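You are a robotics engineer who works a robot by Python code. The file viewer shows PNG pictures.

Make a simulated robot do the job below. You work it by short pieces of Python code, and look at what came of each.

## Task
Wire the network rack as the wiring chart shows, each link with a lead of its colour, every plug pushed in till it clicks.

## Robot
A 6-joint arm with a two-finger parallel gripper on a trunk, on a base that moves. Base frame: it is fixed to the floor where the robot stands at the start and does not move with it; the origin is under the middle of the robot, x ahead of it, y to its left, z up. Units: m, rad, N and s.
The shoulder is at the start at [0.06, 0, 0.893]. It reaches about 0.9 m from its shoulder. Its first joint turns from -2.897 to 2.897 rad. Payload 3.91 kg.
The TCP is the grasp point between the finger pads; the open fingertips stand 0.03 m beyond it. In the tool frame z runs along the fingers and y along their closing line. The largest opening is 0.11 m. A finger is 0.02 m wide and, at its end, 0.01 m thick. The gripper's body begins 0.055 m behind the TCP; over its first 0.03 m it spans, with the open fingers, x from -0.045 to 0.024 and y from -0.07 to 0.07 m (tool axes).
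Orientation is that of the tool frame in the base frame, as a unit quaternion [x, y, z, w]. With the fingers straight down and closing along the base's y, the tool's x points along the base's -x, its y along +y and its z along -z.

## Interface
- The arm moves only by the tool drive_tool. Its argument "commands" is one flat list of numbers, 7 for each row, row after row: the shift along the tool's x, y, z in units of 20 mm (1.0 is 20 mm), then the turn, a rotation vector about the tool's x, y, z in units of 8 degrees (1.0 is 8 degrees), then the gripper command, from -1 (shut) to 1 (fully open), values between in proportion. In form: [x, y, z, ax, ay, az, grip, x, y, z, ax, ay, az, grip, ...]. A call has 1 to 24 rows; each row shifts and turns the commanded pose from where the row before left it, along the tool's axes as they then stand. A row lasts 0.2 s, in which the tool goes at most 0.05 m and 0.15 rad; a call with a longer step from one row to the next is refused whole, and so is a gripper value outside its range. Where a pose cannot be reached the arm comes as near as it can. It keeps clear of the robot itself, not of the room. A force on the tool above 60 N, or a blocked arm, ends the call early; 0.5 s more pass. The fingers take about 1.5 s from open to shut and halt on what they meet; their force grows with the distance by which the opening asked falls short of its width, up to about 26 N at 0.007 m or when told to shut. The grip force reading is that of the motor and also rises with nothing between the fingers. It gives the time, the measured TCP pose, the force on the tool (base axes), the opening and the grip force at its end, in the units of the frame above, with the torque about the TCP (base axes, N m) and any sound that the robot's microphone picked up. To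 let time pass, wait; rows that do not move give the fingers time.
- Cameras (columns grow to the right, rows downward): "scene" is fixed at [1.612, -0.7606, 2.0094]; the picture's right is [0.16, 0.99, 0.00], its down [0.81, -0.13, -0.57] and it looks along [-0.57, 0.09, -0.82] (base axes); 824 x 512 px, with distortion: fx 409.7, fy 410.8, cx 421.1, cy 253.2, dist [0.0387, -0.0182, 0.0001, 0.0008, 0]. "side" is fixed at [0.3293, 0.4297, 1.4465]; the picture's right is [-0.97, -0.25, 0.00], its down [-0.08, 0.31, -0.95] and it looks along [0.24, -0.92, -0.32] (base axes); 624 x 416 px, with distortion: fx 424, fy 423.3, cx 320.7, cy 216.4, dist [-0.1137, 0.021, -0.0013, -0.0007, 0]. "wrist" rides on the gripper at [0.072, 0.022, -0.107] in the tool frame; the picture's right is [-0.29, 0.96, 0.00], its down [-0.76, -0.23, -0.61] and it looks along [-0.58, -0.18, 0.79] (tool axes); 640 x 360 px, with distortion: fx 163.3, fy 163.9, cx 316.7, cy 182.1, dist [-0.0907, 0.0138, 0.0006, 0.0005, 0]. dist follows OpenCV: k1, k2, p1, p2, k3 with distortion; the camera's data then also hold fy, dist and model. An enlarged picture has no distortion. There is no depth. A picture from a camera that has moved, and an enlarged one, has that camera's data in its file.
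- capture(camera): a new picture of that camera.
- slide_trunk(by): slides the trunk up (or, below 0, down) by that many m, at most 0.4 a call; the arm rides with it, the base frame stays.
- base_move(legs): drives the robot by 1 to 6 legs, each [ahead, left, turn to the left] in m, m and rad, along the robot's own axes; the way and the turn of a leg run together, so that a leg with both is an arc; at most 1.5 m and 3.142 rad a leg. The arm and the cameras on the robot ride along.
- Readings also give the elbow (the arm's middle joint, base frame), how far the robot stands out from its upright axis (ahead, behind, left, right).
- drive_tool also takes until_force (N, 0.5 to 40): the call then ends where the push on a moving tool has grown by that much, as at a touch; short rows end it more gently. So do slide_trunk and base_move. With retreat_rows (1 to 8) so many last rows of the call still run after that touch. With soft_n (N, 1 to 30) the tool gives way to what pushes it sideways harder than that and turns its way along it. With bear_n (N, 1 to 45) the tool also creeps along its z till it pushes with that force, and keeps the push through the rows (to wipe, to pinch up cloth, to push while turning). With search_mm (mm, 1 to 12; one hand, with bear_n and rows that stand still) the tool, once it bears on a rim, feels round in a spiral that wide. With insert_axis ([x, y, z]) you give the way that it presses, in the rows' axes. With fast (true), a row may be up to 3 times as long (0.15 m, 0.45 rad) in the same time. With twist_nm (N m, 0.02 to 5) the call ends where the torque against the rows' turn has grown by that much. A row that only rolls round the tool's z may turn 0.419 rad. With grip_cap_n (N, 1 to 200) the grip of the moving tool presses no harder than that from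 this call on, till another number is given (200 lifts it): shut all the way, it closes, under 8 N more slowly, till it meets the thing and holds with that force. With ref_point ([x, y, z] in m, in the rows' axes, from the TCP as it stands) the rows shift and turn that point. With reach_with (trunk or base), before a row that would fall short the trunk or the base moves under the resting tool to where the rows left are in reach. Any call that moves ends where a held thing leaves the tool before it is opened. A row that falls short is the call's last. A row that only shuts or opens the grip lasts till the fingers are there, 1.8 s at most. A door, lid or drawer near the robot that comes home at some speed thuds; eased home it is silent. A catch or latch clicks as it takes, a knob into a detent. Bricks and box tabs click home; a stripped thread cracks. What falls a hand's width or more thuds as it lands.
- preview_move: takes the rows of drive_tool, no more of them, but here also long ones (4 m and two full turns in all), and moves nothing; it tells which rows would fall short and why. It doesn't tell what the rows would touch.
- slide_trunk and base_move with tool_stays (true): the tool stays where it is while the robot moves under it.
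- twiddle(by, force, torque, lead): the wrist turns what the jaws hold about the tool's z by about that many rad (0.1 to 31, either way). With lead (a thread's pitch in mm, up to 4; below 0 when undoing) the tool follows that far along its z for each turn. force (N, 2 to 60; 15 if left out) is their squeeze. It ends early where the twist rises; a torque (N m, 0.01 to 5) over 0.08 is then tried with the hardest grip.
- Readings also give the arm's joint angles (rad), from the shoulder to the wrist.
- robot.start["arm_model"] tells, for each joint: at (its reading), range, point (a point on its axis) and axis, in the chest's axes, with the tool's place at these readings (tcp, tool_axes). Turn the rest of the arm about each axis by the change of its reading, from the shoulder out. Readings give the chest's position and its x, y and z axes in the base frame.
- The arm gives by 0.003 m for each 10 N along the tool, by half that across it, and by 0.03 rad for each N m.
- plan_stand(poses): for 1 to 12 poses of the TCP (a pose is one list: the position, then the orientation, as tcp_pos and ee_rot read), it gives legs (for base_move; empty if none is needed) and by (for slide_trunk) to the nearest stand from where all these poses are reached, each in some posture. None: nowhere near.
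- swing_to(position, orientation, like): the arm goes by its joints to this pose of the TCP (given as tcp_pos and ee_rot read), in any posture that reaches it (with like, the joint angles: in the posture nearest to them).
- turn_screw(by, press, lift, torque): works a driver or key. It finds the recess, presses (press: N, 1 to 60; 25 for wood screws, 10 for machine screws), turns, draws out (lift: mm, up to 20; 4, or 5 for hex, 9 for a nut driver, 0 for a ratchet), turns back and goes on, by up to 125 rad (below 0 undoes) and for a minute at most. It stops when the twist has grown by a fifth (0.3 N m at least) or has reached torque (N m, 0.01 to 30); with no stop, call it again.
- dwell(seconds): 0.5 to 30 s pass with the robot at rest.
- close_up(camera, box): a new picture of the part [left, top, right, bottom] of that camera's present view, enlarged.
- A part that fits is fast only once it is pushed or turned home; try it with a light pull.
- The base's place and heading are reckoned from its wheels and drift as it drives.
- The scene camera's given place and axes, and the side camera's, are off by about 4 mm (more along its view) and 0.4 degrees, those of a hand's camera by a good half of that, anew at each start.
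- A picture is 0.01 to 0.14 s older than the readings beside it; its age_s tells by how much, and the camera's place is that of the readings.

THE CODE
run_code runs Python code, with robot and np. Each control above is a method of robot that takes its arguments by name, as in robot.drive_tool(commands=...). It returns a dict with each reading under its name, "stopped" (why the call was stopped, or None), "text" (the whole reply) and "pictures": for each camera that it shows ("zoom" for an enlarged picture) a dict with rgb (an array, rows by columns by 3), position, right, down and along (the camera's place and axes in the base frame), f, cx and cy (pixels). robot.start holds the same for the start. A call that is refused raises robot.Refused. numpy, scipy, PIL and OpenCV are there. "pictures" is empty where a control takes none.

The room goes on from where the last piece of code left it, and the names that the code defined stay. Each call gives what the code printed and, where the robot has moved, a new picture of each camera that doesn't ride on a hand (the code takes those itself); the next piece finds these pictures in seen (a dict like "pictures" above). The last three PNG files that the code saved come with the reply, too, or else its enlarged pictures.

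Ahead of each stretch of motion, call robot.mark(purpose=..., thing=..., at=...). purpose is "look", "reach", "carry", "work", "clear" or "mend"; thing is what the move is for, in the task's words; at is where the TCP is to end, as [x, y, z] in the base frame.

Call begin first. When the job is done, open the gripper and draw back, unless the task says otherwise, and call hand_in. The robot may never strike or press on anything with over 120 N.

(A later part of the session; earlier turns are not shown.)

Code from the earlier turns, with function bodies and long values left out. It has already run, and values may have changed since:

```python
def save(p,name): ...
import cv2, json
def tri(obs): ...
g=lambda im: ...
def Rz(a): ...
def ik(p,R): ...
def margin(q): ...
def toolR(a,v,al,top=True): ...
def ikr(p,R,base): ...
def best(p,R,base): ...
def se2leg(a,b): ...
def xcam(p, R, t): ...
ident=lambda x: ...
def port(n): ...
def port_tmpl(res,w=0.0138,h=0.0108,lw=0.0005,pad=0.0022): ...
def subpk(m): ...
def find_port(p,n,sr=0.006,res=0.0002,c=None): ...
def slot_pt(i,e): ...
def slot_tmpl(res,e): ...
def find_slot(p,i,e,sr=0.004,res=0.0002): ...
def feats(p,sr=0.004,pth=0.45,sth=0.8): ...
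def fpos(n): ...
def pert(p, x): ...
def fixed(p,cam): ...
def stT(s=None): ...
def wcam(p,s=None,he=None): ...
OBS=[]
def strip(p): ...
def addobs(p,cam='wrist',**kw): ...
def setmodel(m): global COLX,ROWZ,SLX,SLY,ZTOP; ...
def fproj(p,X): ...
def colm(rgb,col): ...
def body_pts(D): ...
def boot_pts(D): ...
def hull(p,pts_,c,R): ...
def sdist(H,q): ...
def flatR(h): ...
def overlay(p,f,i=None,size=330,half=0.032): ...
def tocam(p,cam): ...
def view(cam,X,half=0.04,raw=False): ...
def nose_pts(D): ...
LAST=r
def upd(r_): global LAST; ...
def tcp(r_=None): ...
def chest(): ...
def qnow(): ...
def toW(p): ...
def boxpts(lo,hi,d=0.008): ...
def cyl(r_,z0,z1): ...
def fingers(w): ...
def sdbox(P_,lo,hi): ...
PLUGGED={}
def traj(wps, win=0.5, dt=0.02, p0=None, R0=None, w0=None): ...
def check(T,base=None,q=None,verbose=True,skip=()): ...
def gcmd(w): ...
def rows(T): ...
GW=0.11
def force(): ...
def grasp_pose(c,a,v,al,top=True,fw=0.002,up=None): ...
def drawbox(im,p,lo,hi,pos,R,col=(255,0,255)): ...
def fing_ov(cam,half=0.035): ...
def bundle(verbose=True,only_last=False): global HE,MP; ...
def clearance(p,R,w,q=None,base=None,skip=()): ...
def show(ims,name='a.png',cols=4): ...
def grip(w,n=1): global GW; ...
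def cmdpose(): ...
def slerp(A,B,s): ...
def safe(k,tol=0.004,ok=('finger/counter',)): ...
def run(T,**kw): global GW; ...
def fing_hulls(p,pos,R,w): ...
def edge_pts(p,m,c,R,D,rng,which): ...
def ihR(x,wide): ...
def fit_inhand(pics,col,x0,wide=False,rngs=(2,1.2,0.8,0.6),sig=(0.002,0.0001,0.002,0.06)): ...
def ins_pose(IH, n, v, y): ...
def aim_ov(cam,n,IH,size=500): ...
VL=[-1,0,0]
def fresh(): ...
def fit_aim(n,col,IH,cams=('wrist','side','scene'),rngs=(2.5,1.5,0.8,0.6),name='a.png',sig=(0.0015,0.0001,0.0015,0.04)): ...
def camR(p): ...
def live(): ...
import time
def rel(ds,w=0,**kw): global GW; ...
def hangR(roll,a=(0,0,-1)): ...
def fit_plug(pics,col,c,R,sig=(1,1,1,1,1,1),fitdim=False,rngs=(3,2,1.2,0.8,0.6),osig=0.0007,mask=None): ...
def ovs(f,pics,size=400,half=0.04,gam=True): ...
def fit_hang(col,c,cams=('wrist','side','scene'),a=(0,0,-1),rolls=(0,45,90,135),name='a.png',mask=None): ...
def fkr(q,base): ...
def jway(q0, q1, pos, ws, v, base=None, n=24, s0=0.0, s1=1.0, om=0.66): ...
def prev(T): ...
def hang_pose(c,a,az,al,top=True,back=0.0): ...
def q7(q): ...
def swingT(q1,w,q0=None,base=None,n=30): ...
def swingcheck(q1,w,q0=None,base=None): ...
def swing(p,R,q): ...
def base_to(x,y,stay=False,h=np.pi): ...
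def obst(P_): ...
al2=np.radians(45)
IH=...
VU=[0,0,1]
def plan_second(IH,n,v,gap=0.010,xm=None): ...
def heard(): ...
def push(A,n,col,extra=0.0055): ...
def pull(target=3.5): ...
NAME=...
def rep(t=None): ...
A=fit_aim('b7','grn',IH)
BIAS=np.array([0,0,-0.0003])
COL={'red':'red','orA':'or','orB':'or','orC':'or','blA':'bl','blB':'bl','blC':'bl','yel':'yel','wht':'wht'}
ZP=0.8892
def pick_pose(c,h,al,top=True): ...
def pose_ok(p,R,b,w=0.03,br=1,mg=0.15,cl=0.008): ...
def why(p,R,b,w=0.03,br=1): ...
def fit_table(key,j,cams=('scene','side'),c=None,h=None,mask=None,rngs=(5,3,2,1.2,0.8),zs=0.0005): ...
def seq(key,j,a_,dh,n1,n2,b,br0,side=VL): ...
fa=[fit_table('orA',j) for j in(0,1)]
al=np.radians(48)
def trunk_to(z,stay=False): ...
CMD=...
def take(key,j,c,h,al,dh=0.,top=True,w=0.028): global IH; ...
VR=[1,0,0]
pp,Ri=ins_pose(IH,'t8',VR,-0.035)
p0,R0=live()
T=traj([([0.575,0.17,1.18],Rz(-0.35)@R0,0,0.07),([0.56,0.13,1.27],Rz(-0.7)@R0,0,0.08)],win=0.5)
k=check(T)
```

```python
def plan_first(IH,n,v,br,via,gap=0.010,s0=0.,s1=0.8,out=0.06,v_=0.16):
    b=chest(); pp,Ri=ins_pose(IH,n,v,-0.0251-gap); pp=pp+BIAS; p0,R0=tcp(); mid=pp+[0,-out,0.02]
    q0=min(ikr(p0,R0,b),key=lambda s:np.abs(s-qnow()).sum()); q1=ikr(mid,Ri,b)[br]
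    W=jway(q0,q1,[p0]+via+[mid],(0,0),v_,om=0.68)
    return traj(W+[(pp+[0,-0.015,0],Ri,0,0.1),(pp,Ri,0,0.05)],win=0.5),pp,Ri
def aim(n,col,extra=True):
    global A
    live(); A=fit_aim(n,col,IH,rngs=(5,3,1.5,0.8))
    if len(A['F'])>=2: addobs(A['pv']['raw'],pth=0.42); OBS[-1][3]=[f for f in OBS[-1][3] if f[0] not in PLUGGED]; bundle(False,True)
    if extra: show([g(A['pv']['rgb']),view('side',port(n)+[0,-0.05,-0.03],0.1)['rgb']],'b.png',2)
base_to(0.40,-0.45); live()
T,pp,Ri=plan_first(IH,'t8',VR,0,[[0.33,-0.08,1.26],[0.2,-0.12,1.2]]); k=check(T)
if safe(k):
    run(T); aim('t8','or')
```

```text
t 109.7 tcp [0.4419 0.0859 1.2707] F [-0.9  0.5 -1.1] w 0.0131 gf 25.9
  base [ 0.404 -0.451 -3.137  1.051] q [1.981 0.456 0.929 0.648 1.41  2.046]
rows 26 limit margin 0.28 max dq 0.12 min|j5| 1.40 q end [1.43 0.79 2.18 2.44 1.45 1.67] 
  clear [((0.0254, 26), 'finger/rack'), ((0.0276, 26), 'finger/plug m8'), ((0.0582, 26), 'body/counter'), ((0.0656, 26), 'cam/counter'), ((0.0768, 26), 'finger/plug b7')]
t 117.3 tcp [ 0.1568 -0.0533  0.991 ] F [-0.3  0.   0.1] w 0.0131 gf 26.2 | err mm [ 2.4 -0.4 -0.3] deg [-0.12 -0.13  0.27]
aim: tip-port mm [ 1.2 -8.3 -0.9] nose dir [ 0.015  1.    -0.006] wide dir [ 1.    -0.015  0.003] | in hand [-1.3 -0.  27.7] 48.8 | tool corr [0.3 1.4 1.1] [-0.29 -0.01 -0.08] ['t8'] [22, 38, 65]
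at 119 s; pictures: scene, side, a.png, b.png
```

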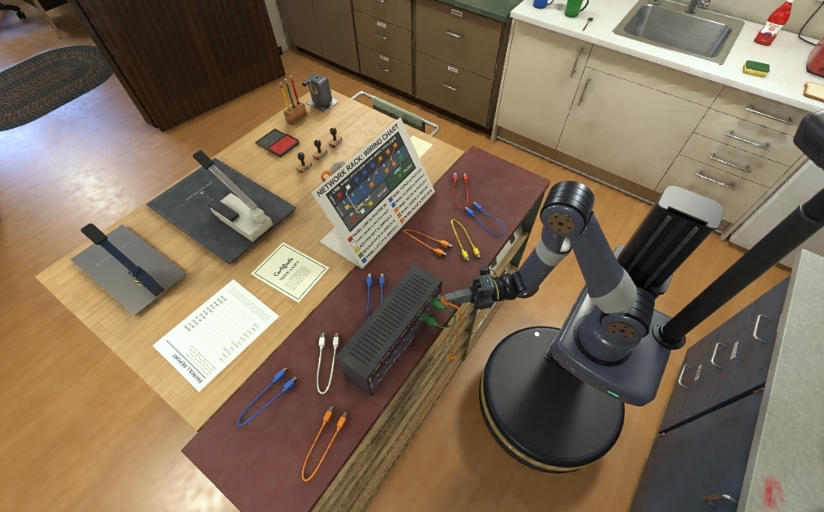

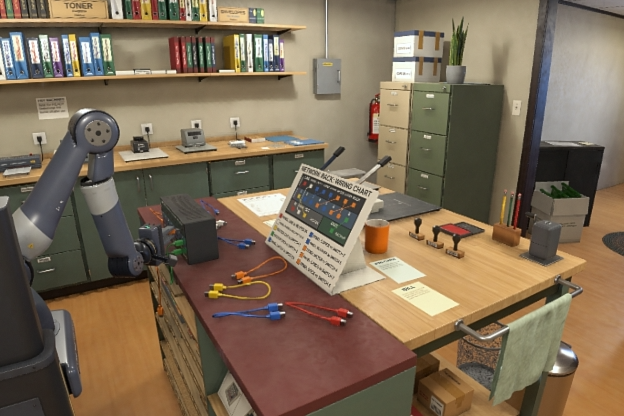

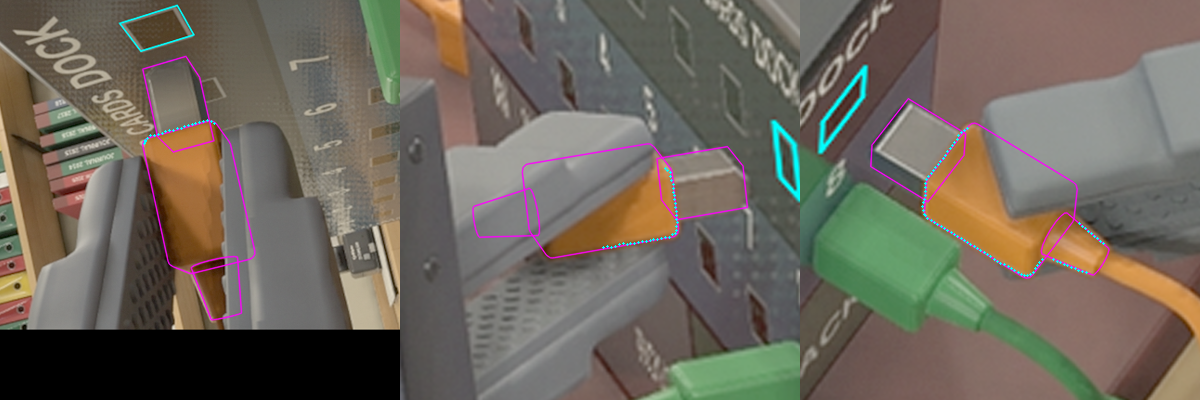

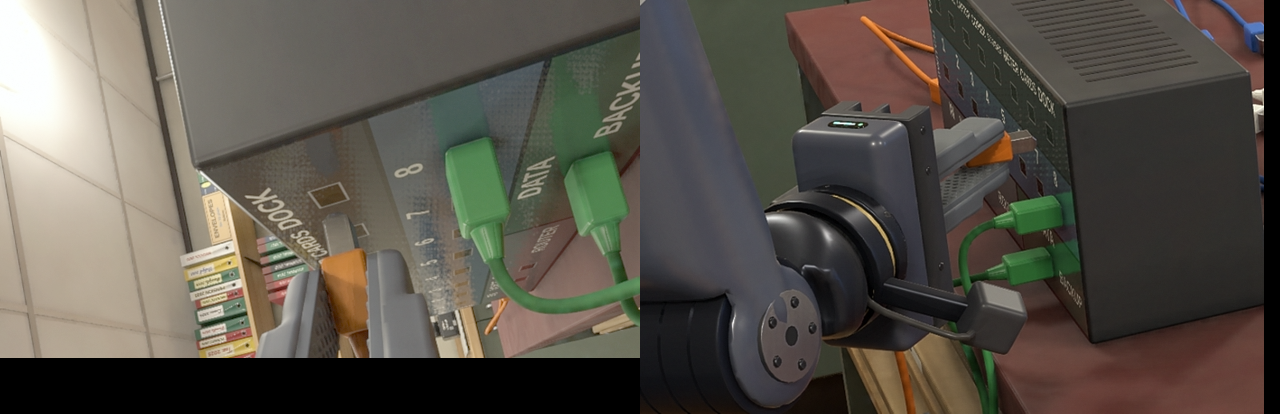

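```python
def seat(n,col):
    ok=push(A,n,col)
    if ok: pull(4.5)
    live(); B=fit_aim(n,col,IH,name='a.png')
    if ok and B['tip'][1]>0.0125: PLUGGED[n]=col; print('SEATED',n,NAME[n])
    else: print('NOT SEATED')
    return n in PLUGGED
def blob(cam,col,c,half=0.07):
    v=view(cam,c,half); m=(colm(v['rgb'],col)>0.5).astype('u1'); pxmm=v['f']/((c-v['position'])@v['along'])*0.001
    d=cv2.distanceTransform(m,cv2.DIST_L2,5); d2=(d>4.5*pxmm).astype('u1'); n,lab,st,cen=cv2.connectedComponentsWithStats(d2)
    if n<2: return v,None
    uv=fproj(v,np.array([c]))[0]; i=1+np.argmin(np.linalg.norm(cen[1:]-uv,axis=1)); return v,cen[i]
def find_hang(n,col,cams=('wrist','side','scene'),c=None,name='b.png'):
    c=port(n)+[0.0,-0.07,-0.285] if c is None else c; obs=[]; vs=[]
    for cm in cams:
        try: v,uv=blob(cm,col,c)
        except Exception as e_: print(cm,'no view',str(e_)[:60]); continue
        vs.append(v['rgb'])
        if uv is not None: obs.append((cm,(v,*uv)))
    print([o[0] for o in obs])
    if len(obs)<2: show(vs,name,2); return None
    X,e=tri([o[1] for o in obs]); print(X,e)
    return fit_hang(col,X,[o[0] for o in obs],name=name)
if seat('t8','or'): H=find_hang('t8','or')
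```

```text
t 121.9 tcp [ 0.1551 -0.032   0.9922] F [  1.4 -10.7  -0.2] w 0.0131 gf 26.4
   > heard: snap
t 122.8 tcp [ 0.1548 -0.0323  0.9922] F [-0.1  4.2 -0.3] w 0.0131 gf 25.6 meanF [-0.2  3.7 -0.5]
aim: tip-port mm [ 0.3 13.1  0.8] nose dir [0.022 1.    0.   ] wide dir [ 1.    -0.022 -0.002] | in hand [-1.1  0.  27.5] 48.9 | tool corr [1.2 1.  1.8] [0.02 0.39 0.15] ['m1'] [21, 24, 44]
SEATED t8 PANEL DOCK
wrist no view 843 is not a number from 0 to 640
['side', 'scene']
[ 0.1314 -0.0535  0.7113] [array([-0.5,  0.2]), array([-0.4, -0.4])]
hang [ 0.1294 -0.0572  0.7102] a [ 0.05  0.07 -1.  ] wide az 63 rms 0.206 [69, 84]
hang [ 0.1304 -0.0578  0.7121] a [ 0.01  0.03 -1.  ] wide az 152 rms 0.386 [66, 78]
at 124 s; pictures: scene, side, a.png, b.png
```

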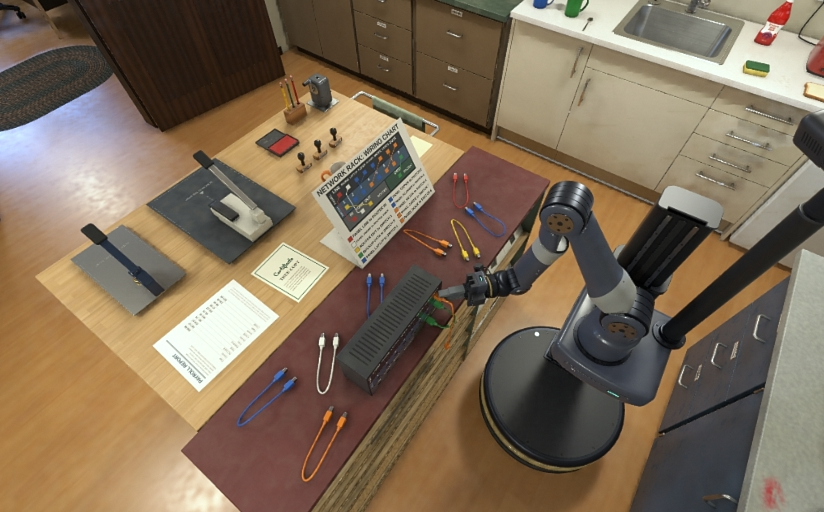

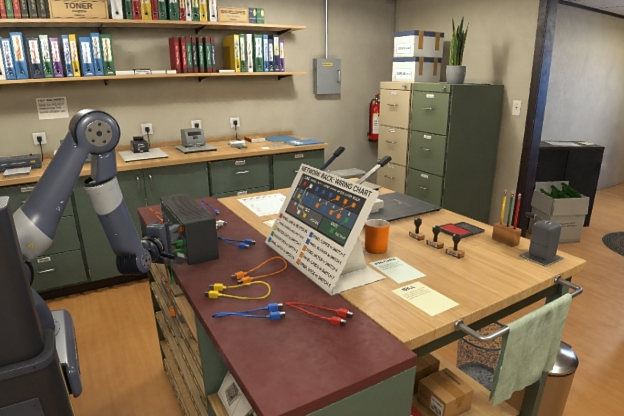

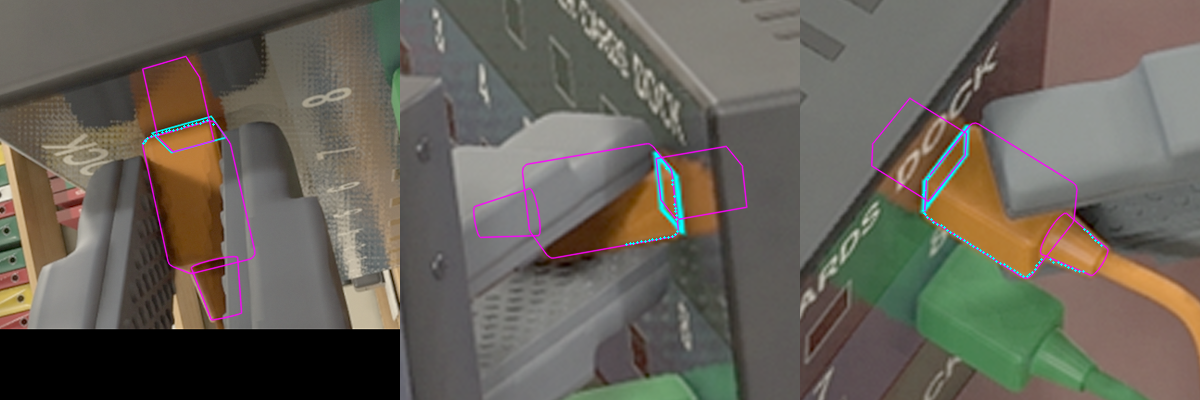

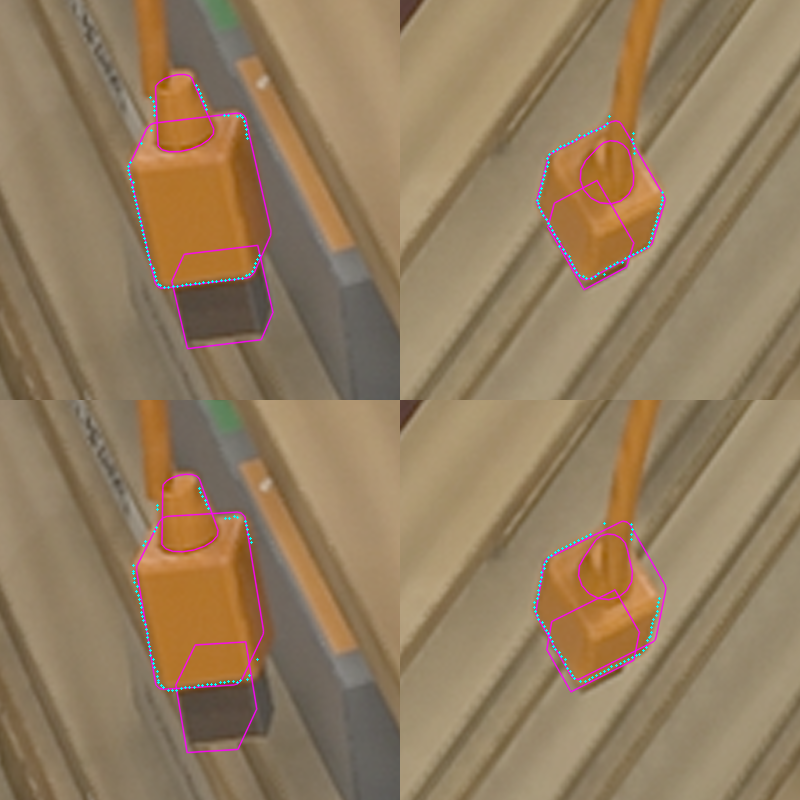

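```python
for i in range(3):
    time.sleep(0.4); H=fit_hang('or',H['c'],('side','scene'),rolls=(63,153),name='b.png')
print(robot.capture(camera='side')['pictures']['side']['age_s'])
```

```text
hang [ 0.1241 -0.0596  0.7155] a [ 0.12  0.03 -0.99] wide az 32 rms 0.350 [53, 29]
hang [ 0.1262 -0.0562  0.713 ] a [-0.12 -0.2  -0.97] wide az 127 rms 0.496 [7, 35]
hang [ 0.1174 -0.0646  0.7118] a [-0.01  0.04 -1.  ] wide az 64 rms 0.189 [72, 94]
hang [ 0.1172 -0.0652  0.7127] a [ 0.09 -0.01 -1.  ] wide az 152 rms 0.320 [65, 77]
hang [ 0.1173 -0.0646  0.7117] a [-0.02  0.04 -1.  ] wide az 64 rms 0.191 [72, 91]
hang [ 0.1171 -0.0653  0.7126] a [ 0.11  0.01 -0.99] wide az 150 rms 0.293 [67, 72]
0.021
at 128 s; pictures: b.png
```

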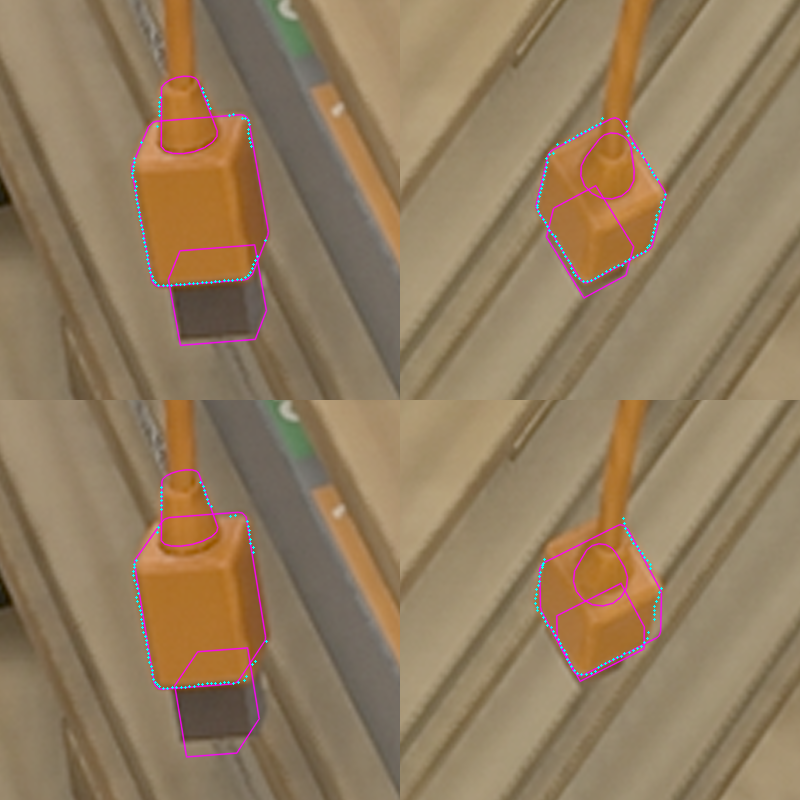

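```python
def near(S): return min(S,key=lambda s:np.abs(s-qnow()).sum())
def to_hang(H,az,al2,dry=False,via=None,wo=0.028):
    p0,R0=live(); b=chest(); pre,Ra=hang_pose(H['c'],H['R'][:,0],az,al2,back=0.05); back=p0-R0[:,2]*0.03+[0,-0.035,0]
    qa=ikr(pre,Ra,b)[1]; qb=near(ikr(back,R0,b)); via=[(back[0]+pre[0])/2,-0.17,0.88] if via is None else via
    W=jway(qb,qa,[back,via,pre],(0.04,0.04),0.2,om=0.7); cross=qb[4]>0
    if cross: W=W[:max(1,int(24*(qb[4]-0.25)/(qb[4]-qa[4])))]
    T=traj([(p0-R0[:,2]*0.018,R0,wo,0.05),(back,R0,0.034,0.12)]+W,w0=wo,win=0.4); k=check(T)
    ok=safe(k,ok=('finger/rack',)) and (not cross or swingcheck(qa,0.04,k['q'])>0.02)
    if dry or not ok: print('ok' if ok else 'NOT OK'); return False
    robot.mark(purpose='clear',thing='seated plug',at=toW(back)); grip(wo)
    robot.mark(purpose='reach',thing='second plug of the lead',at=toW(pre+Ra[:,2]*0.05)); run(T)
    if LAST['stopped']: return False
    if cross:
        if swingcheck(qa,0.04)<0.02: return False
        swing(pre,Ra,qa); CMD[:]=[]
    return True
def look_hang(col,H):
    live(); Hf=fit_hang(col,H['c'],('side','scene'),H['R'][:,0],(H['az'],),name=None)
    Hw=fit_hang(col,H['c'],('wrist',),H['R'][:,0],(H['az'],),name=None,mask=True)
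    show(ovs(Hw,Hw['pics'],400,0.04)+ovs(Hf,Hf['pics'],400,0.04)); return Hw,Hf
if to_hang(H,np.radians(66),al2): Hw,Hf=look_hang('or',H); save(view('side',[0.12,-0.06,0.86],0.18),'b.png')
```

```text
rows 21 limit margin 0.33 max dq 0.10 min|j5| 0.26 q end [1.07 0.55 2.22 1.98 0.26 0.59] 
  clear [((0.0031, 0), 'finger/rack'), ((0.0067, 1), 'finger/plug t8'), ((0.0127, 0), 'finger/plug m8'), ((0.0492, 11), 'finger/counter'), ((0.0524, 0), 'body/counter')]
swing [((0.04, 29), 'finger/counter'), ((0.053, 19), 'body/counter'), ((0.082, 18), 'body/plug b7'), ((0.09, 5), 'body/plug m8')]
[[ 0.12  -0.16   0.849]
 [ 0.125 -0.156  0.821]
 [ 0.129 -0.151  0.797]
 [ 0.132 -0.142  0.777]
 [ 0.132 -0.132  0.763]
 [ 0.129 -0.121  0.752]
 [ 0.121 -0.11   0.746]
 [ 0.108 -0.1    0.744]]
t 129.4 tcp [ 0.1547 -0.0343  0.992 ] F [-0.4 -0.4 -0.4] w 0.0280 gf 0.1 meanF [-0.1  0.7 -1.2]
t 134.2 tcp [ 0.1354 -0.1715  0.8771] F [-0.3 -0.7  0.6] w 0.0403 gf 0.1 | err mm [ 2.3 -3.6  2. ] deg [0.06 0.38 0.52]
swing [((0.042, 29), 'finger/counter'), ((0.056, 21), 'body/counter'), ((0.084, 18), 'body/plug b7'), ((0.094, 5), 'body/plug m8')]
[[ 0.122 -0.164  0.85 ]
 [ 0.126 -0.16   0.821]
 [ 0.13  -0.154  0.797]
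 [ 0.132 -0.145  0.777]
 [ 0.132 -0.135  0.763]
 [ 0.128 -0.123  0.752]
 [ 0.119 -0.112  0.746]
 [ 0.106 -0.102  0.744]]
t 136.2 tcp [ 0.0933 -0.1188  0.7647] F [ 0.3 -0.4 -1.1] w 0.0403 gf 0.1 | err mm [-1.8 -0.3  0.2] deg [ 0.19 -0.09  0.09]
  q [ 0.569  1.112  1.796  1.614 -0.805 -0.276]
hang [ 0.117  -0.0644  0.712 ] a [-0.02  0.04 -1.  ] wide az 63 rms 0.201 [79, 89]
hang [ 0.1118 -0.0721  0.716 ] a [-0.07 -0.08 -0.99] wide az 62 rms 0.155 [95]
at 136 s; pictures: scene, side, a.png, b.png
```

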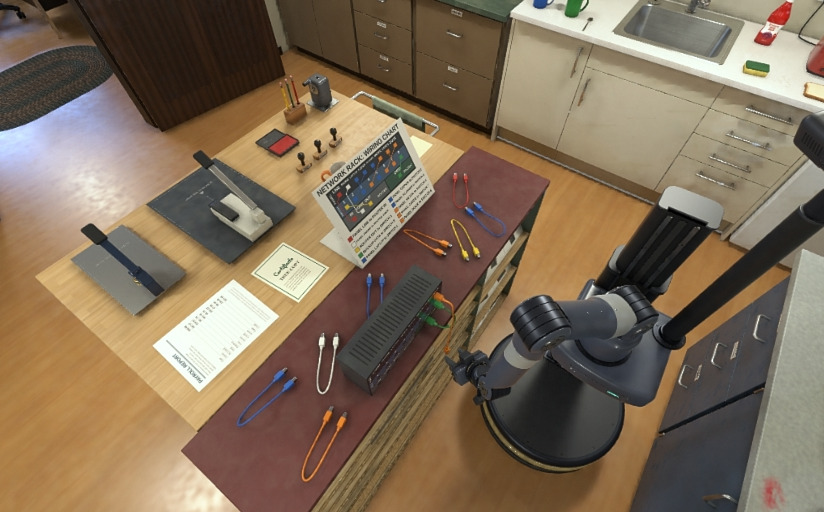

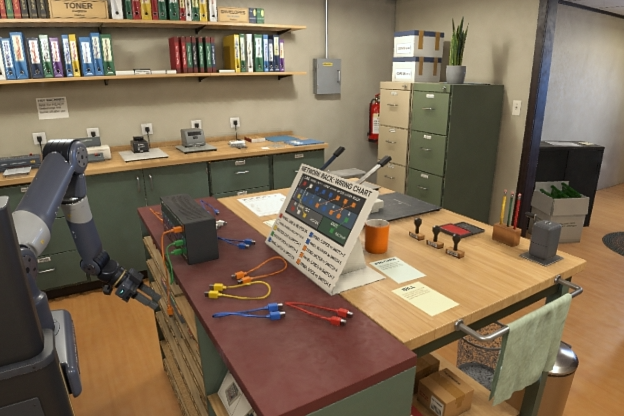

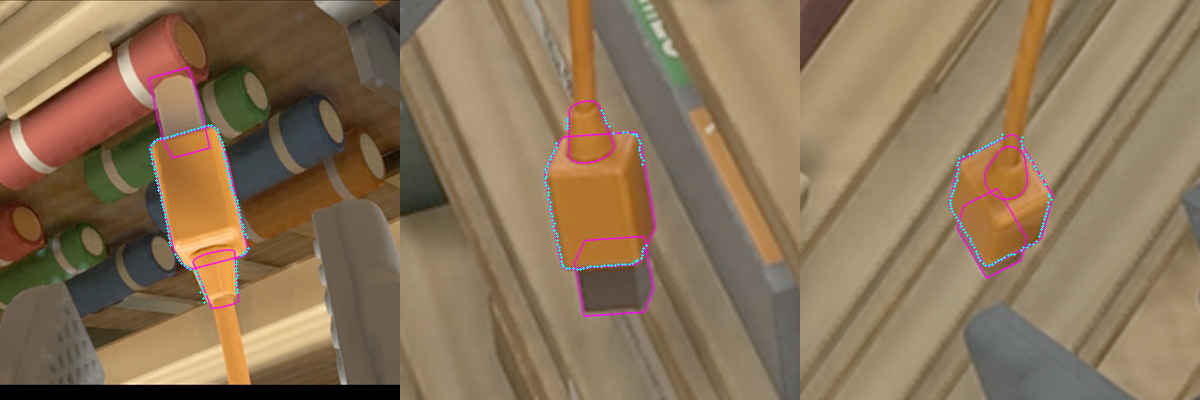

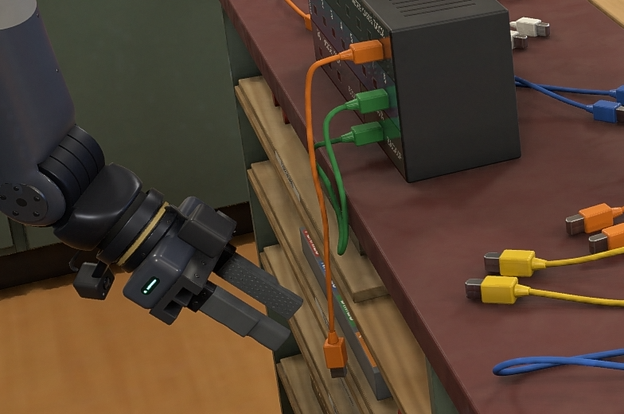

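```python
def merge(Hw,Hf):
    o=Hw['pics'][0]['position']; d=Hw['c']-o; d/=np.linalg.norm(d); c=o+d*((Hf['c']-o)@d); print('merged',c,'shift from fixed',np.round((c-Hf['c'])*1000,1)); return c
def grab(col,c,a,az,al2,wide,w=0.032):
    global IH
    pa,Ra=hang_pose(c,a,az,al2); pa=pa+Ra[:,2]*0.001
    T=traj([(pa-Ra[:,2]*0.02,Ra,w,0.07),(pa,Ra,w,0.04)],win=0.3); k=check(T)
    if not safe(k,0.003): print('unsafe'); return False
    run(T,until_force=6)
    if LAST['stopped']: return False
    grip(0); p,R=live(); x0=np.r_[R.T@(c-p),al2]; x0[1]=0; print('prior',np.round(x0[:3]*1000,1)); w_=LAST['gripper_width']
    if (w_>0.0141)!=wide: print('UNEXPECTED WIDTH'); wide=w_>0.0141
    pics=[view(cm,p+R@x0[:3],0.03) for cm in('wrist','side','scene')]; IH=fit_inhand(pics,col,x0,wide,rngs=(3,2,1.2,0.8),sig=(0.002,0.0002,0.002,0.07)); show([g(i) for i in IH['ims']]); return 0.012<w_<0.0165
c=merge(Hw,Hf)
if grab('or',c,Hf['R'][:,0],np.radians(64),al2,False):
    T,pp,Ri=plan_second(IH,'m6',VL); k=check(T)
```

```text
merged [ 0.1167 -0.064   0.7124] shift from fixed [-0.4  0.4  0.5]
rows 6 limit margin 0.84 max dq 0.03 min|j5| 0.79 q end [ 0.67  1.21  1.7   1.54 -0.79 -0.26] 
  clear [((0.0058, 6), 'finger/counter'), ((0.0411, 6), 'body/counter'), ((0.1047, 4), 'body/plug b7'), ((0.1093, 6), 'body/rack'), ((0.1214, 6), 'forearm/counter')]
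t 138.6 tcp [ 0.11   -0.0858  0.7323] F [ 0.1 -0.1  0.3] w 0.0327 gf 0.1 | err mm [ 2.  -2.6  2. ] deg [-0.17 -0.11 -0.03]
t 139.9 tcp [ 0.1101 -0.0852  0.7326] F [ 0.2  0.6 -0.1] w 0.0129 gf 26.6 meanF [-0.2  0.2 -0.1]
prior [-0.8  0.  28.2]
in hand mm [-1.27 -0.22 27.93] deg 45.8 cam offsets [ 0.  -0.   0.   0.1 -0.7 -0.8  0.2  0.5  0.1] [24, 26, 24]
rows 23 limit margin 0.22 max dq 0.10 min|j5| 0.79 q end [ 0.52  1.17  1.26  1.79 -1.76  0.88] 
  clear [((0.0131, 0), 'finger/counter'), ((0.0245, 23), 'body/counter'), ((0.0256, 23), 'finger/rack'), ((0.039, 23), 'finger/plug b7'), ((0.0599, 23), 'cam/rack')]
at 140 s; pictures: scene, side, a.png
```

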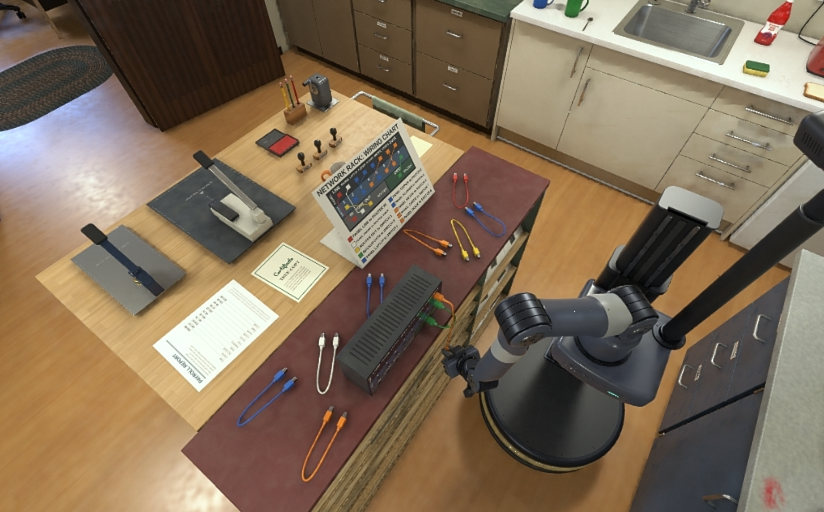

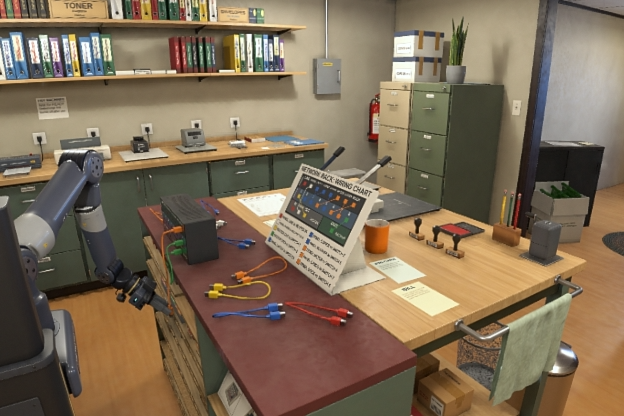

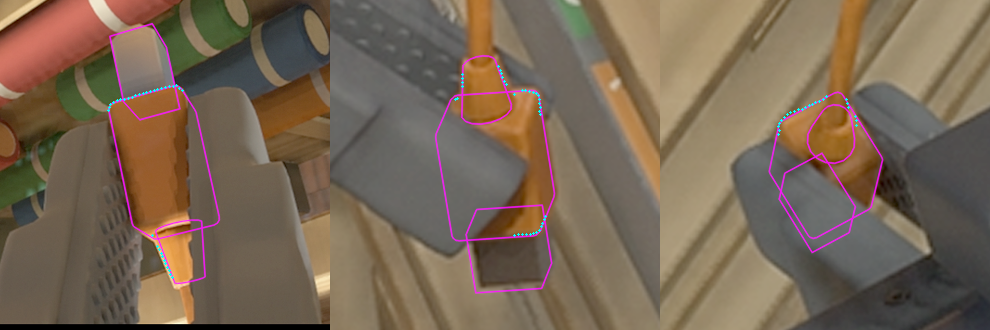

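```python
robot.mark(purpose='carry',thing='orange lead, second plug to SWITCH 6',at=toW(pp+[0,0.023,0]))
run(T); aim('m6','or')
```

```text
t 144.8 tcp [ 0.0379 -0.0551  0.9469] F [ 0.3  0.8 -0.2] w 0.0129 gf 25.5 | err mm [ 1.9 -1.5 -0.6] deg [ 0.07 -0.02 -0.05]
aim: tip-port mm [ 1.  -9.9  0.4] nose dir [0.005 1.    0.004] wide dir [-1.     0.005 -0.003] | in hand [-0.6 -0.2 26.4] 45.5 | tool corr [ 0.2  0.6 -0. ] [ 0.3  -0.07 -0.02] ['t5', 'm5', 't6', 'm6', 't7'] [23, 63, 38]
at 145 s; pictures: scene, side, a.png, b.png
```

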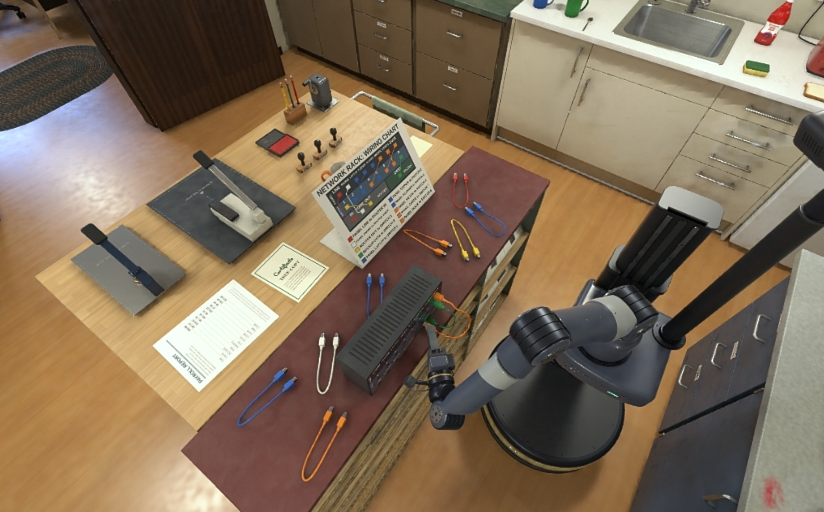

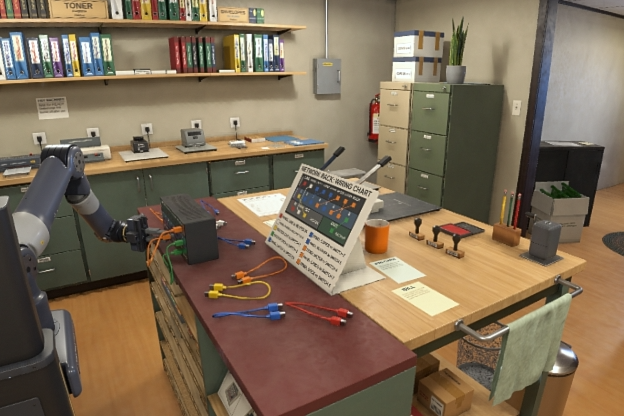

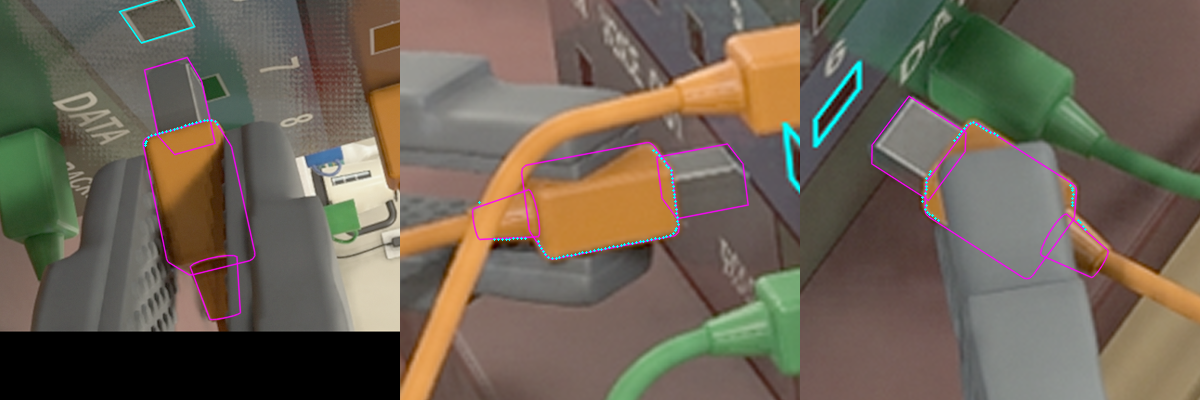

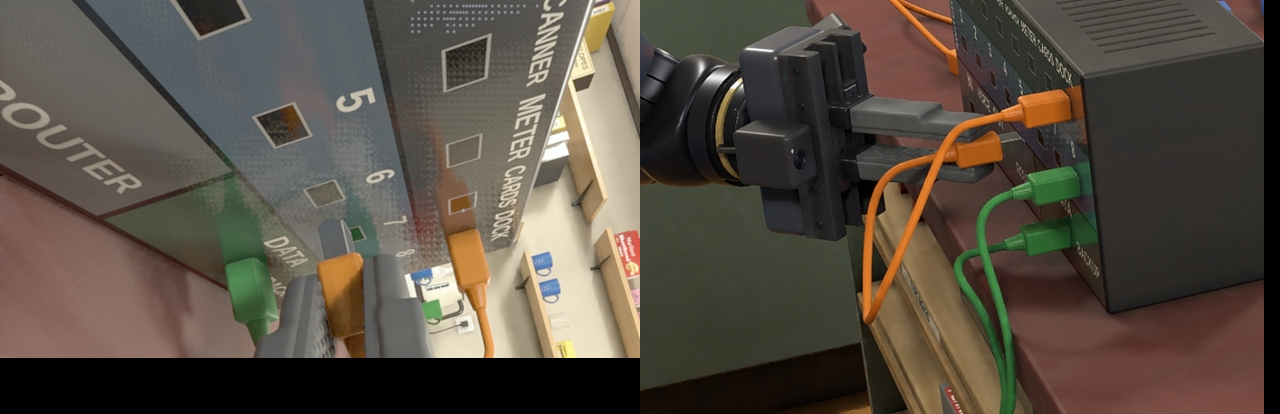

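```python
seat('m6','or')
save(view('scene',[0.1,-0.06,0.93],0.1),'b.png')
fc=[fit_table('orC',j) for j in(0,1)]
for b in [(-0.05,-0.44,np.pi,1.0),(-0.05,-0.44,np.pi,1.05),(0.0,-0.44,np.pi,1.05),(-0.1,-0.44,np.pi,1.05)]:
    seq('orC',1,32,0,'m7','t7',b,1); print('    ',why(*pick_pose(fc[1]['c'],fc[1]['h'],np.radians(32)),b))
```

```text
t 147.9 tcp [ 0.0369 -0.0317  0.9474] F [  1.3 -12.8  -2.3] w 0.0129 gf 25.9
   > heard: snap
t 148.8 tcp [ 0.0373 -0.0319  0.9472] F [-0.2  3.5  1.7] w 0.0129 gf 26.1 meanF [-0.5  2.1  1.3]
aim: tip-port mm [-0.7 13.1  0.3] nose dir [-0.011  1.     0.006] wide dir [-1.    -0.01  -0.004] | in hand [-1.  -0.2 27. ] 46.0 | tool corr [-1.1 -1.6 -0.5] [ 0.25 -0.2   0.33] ['m4', 't5', 'm5', 't6'] [23, 47, 24]
SEATED m6 SWITCH 6
orC 0 ('scene', 'side') [-0.2737  0.0613  0.8892] heading 12.1 rms 0.17 [75, 0]
orC 1 ('scene', 'side') [-0.2651  0.0226  0.8898] heading 12.6 rms 0.18 [84, 21]
-0.05 -0.44 1.0 [ 2.3 -1.6  2.3] 0.36 | [ 0.2 -1.4  1.5] 0.40 | [ 0.1 -1.7  1.6] 0.19 | [-0.3 -1.1 -0. ] 0.53 | [-2.2 -0.6 -1.4] 0.62
     [ 0.88  0.97  1.2   2.28 -1.59  2.31] m0.42 body/counter 0.016
-0.05 -0.44 1.05 [ 2.3 -1.6  2.4] 0.42 | [ 0.2 -1.6  1.6] 0.41 | [ 0.1 -1.9  1.6] 0.14 | [-0.3 -1.1 -0.1] 0.59 | [-1.9 -0.5 -1.7] 0.62
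     [ 0.88  1.07  1.19  2.28 -1.53  2.38] m0.48 body/counter 0.016
0.0 -0.44 1.05 [ 2.4 -1.7  2.4] 0.32 | [ 0.4 -1.6  1.6] 0.38 | [ 0.4 -1.9  1.7] 0.09 | [-0.2 -1.3 -0. ] 0.56 | [-1.9 -0.4 -1.7] 0.62
     [ 0.81  1.14  1.03  2.32 -1.63  2.35] m0.38 body/counter 0.016
-0.1 -0.44 1.05 [ 2.3 -1.5  2.4] 0.52 | [ 0.  -1.5  1.6] 0.48 | [-0.1 -1.8  1.5] 0.26 | [-0.5 -1.  -0. ] 0.45 | [-2.  -0.6 -1.7] 0.51
     [ 0.95  1.01  1.32  2.23 -1.44  2.4 ] m0.57 body/counter 0.016
at 149 s; pictures: scene, side, a.png, b.png
```

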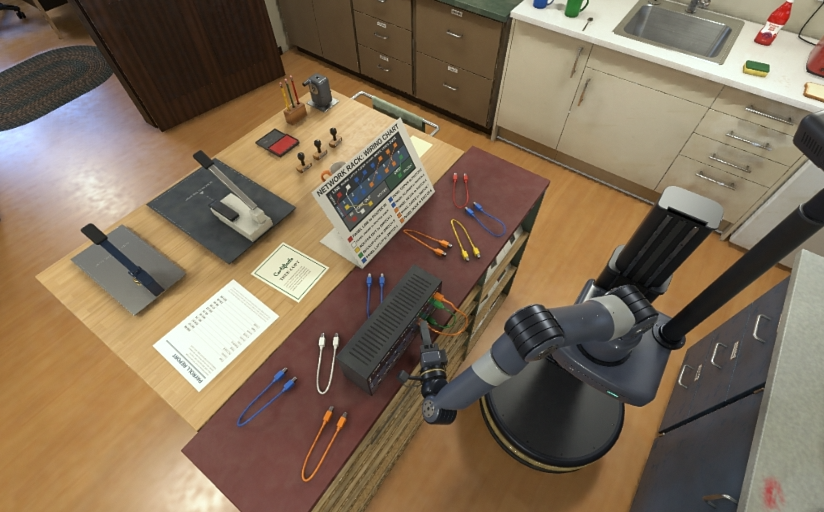

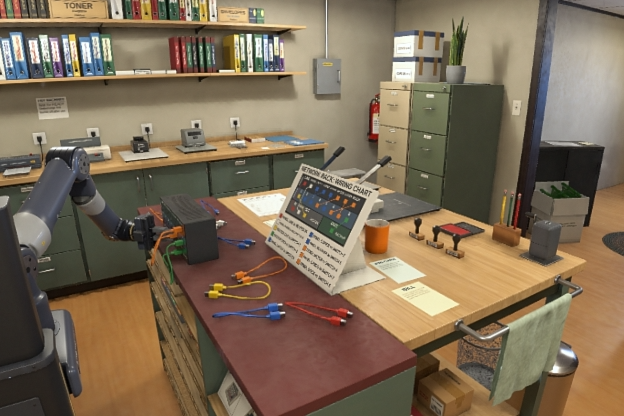

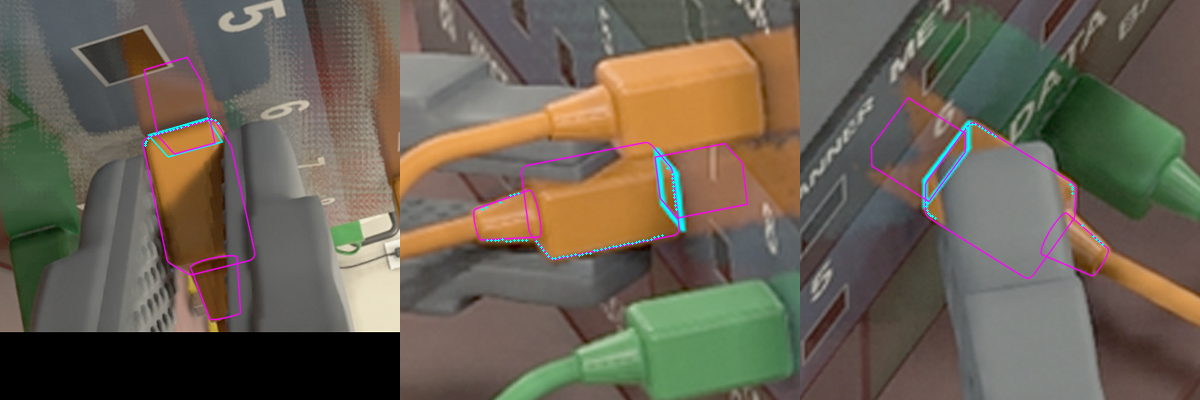

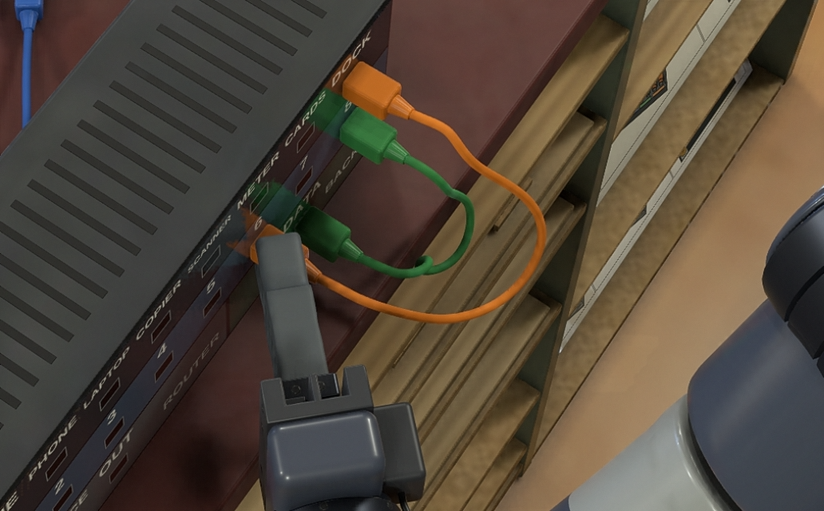

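```python
def leave(pend,Rend,br=1,via=None,wo=None,dry=False,wend=0.03,d0=0.035):
    # open, draw back, and go on to a travel pose in the same wrist posture
    p0,R0=live(); b=chest(); wo=wo or LAST['gripper_width']+0.014; back=p0-R0[:,2]*d0+[0,-0.02,0]
    qb=near(ikr(back,R0,b)); S=ikr(pend,Rend,b)
    if not S: print('end unreachable'); return False
    W=jway(qb,S[br],[back]+([] if via is None else via)+[pend],(wo,wend),0.2,om=0.7)
    T=traj([(p0-R0[:,2]*0.018,R0,wo,0.05),(back,R0,wo,0.12)]+W,w0=wo,win=0.4); k=check(T)
    if dry or not safe(k,0.002,ok=('finger/rack',)): print('not run'); return False
    robot.mark(purpose='clear',thing='seated plug',at=toW(pend)); grip(wo); run(T); return not LAST['stopped']
def hover(key,j,f,al,dh=0.,br=1,via=[]):
    p0,R0=live(); b=chest(); pg,Rg=pick_pose(f['c'],f['h']+dh,al); e=pg+[0,0,0.04]; S=ikr(e,Rg,b)
    if not S: print('far'); return False
    W=jway(near(ikr(p0,R0,b)),S[br],[p0]+via+[e+[0,0,0.03]],(GW,0.028),0.18,om=0.7,n=12)
    T=traj(W+[(e,Rg,0.028,0.1)],win=0.4); k=check(T)
    if not safe(k,0.008): print('not run'); return False
    run(T); return not LAST['stopped']
al=np.radians(35); pg,Rg=pick_pose(fc[1]['c'],fc[1]['h'],al); b1=(0.05,-0.42,np.pi,1.05); print(why(pg,Rg,b1),why(pg+[0,0,0.15],Rg,b1))
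leave(np.array([0.04,-0.06,1.10]),slerp(tcp()[1],Rg,0.7),via=[[0.0,-0.09,1.03]],dry=True)
```

```text
[ 0.74  1.16  0.94  2.4  -1.68  2.35] m0.32 body/counter 0.021 [ 0.74  0.95  0.87  2.36 -1.89  2.15] m0.12 finger/rack 0.087
rows 16 limit margin -0.07 max dq 0.08 min|j5| 1.74 q end [ 0.61  0.94  0.9   2.16 -2.08  1.66] 
  clear [((0.0006, 0), 'finger/rack'), ((0.0052, 0), 'finger/plug m6'), ((0.0118, 1), 'body/counter'), ((0.0255, 0), 'finger/plug b7'), ((0.0351, 0), 'cam/rack')]
not run
at 149 s; pictures: none, as the robot has not moved
```

```python
def hd(h): return [np.cos(np.radians(h)),np.sin(np.radians(h)),0]
if leave(np.array([0.06,-0.05,1.08]),toolR(hd(35),VU,np.radians(42)),via=[[0.01,-0.09,1.03]]):
    robot.mark(purpose='reach',thing='orange lead (left), first plug',at=toW(pg))
    base_to(0.05,-0.42)
    if hover('orC',1,fc[1],al): take('orC',1,fc[1]['c'],fc[1]['h'],al)
    save(view('side',[0.1,-0.06,0.93],0.1),'b.png')
```

```text
rows 20 limit margin 0.22 max dq 0.08 min|j5| 1.57 q end [ 0.66  0.68  1.22  2.35 -1.57  2.01] 
  clear [((0.0006, 0), 'finger/rack'), ((0.0052, 0), 'finger/plug m6'), ((0.0118, 1), 'body/counter'), ((0.0255, 0), 'finger/plug b7'), ((0.0351, 0), 'cam/rack')]
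t 149.5 tcp [ 0.037  -0.0334  0.9485] F [-0.7  0.2 -0.3] w 0.0271 gf 0.1 meanF [0.2 1.2 0.2]
t 154.1 tcp [ 0.0629 -0.0528  1.0801] F [-0.1 -0.1 -0.1] w 0.0301 gf 0.0 | err mm [ 2.9 -2.8  0.1] deg [ 0.07  0.17 -0.02]
t 156.4 tcp [-0.2903 -0.0193  1.0797] F [ 0.   0.4 -0.3] w 0.0301 gf 0.0
  base [ 0.051 -0.418 -3.14   1.05 ] q [ 0.656  0.672  1.227  2.356 -1.564  2.018]
rows 8 limit margin 0.27 max dq 0.09 min|j5| 1.56 q end [ 0.74  1.09  0.95  2.4  -1.73  2.31] 
  clear [((0.0413, 8), 'finger/counter'), ((0.0605, 8), 'body/counter'), ((0.0823, 8), 'finger/rack'), ((0.1392, 8), 'forearm/counter'), ((0.1405, 5), 'body/rack')]
t 158.3 tcp [-0.2861  0.0163  0.9489] F [-1.   0.8 -0.7] w 0.0278 gf 0.0 | err mm [ 1.1 -1.4  1. ] deg [-0.14 -0.24 -0.17]
orC 1 ('wrist',) [-0.2714  0.0211  0.8892] heading 12.6 rms 0.09 [58]
rows 7 limit margin 0.27 max dq 0.02 min|j5| 1.70 q end [ 0.73  1.17  0.93  2.41 -1.7   2.36] 
  clear [((0.001, 7), 'finger/counter'), ((0.0203, 7), 'body/counter'), ((0.0812, 0), 'finger/rack'), ((0.099, 7), 'forearm/counter'), ((0.1284, 7), 'cam/counter')]
t 160.7 tcp [-0.294   0.0138  0.9074] F [ 0.1 -0.6  0.7] w 0.0278 gf 0.1 | err mm [-0.6 -2.3 -0.3] deg [ 0.22  0.17 -0.19]
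t 161.2 tcp [-0.293   0.0144  0.9083] F [-0.9  0.3  1.1] w 0.0128 gf 25.7 meanF [-0.1  0.   0.1]
prior [-2.   0.  28.9]
in hand mm [-1.22 -0.07 27.99] deg 35.2 cam offsets [-0.   0.1  0.   0.   0.   0.   0.   0.   0. ] [24, 0, 0]
at 161 s; pictures: scene, side, a.png, b.png
```

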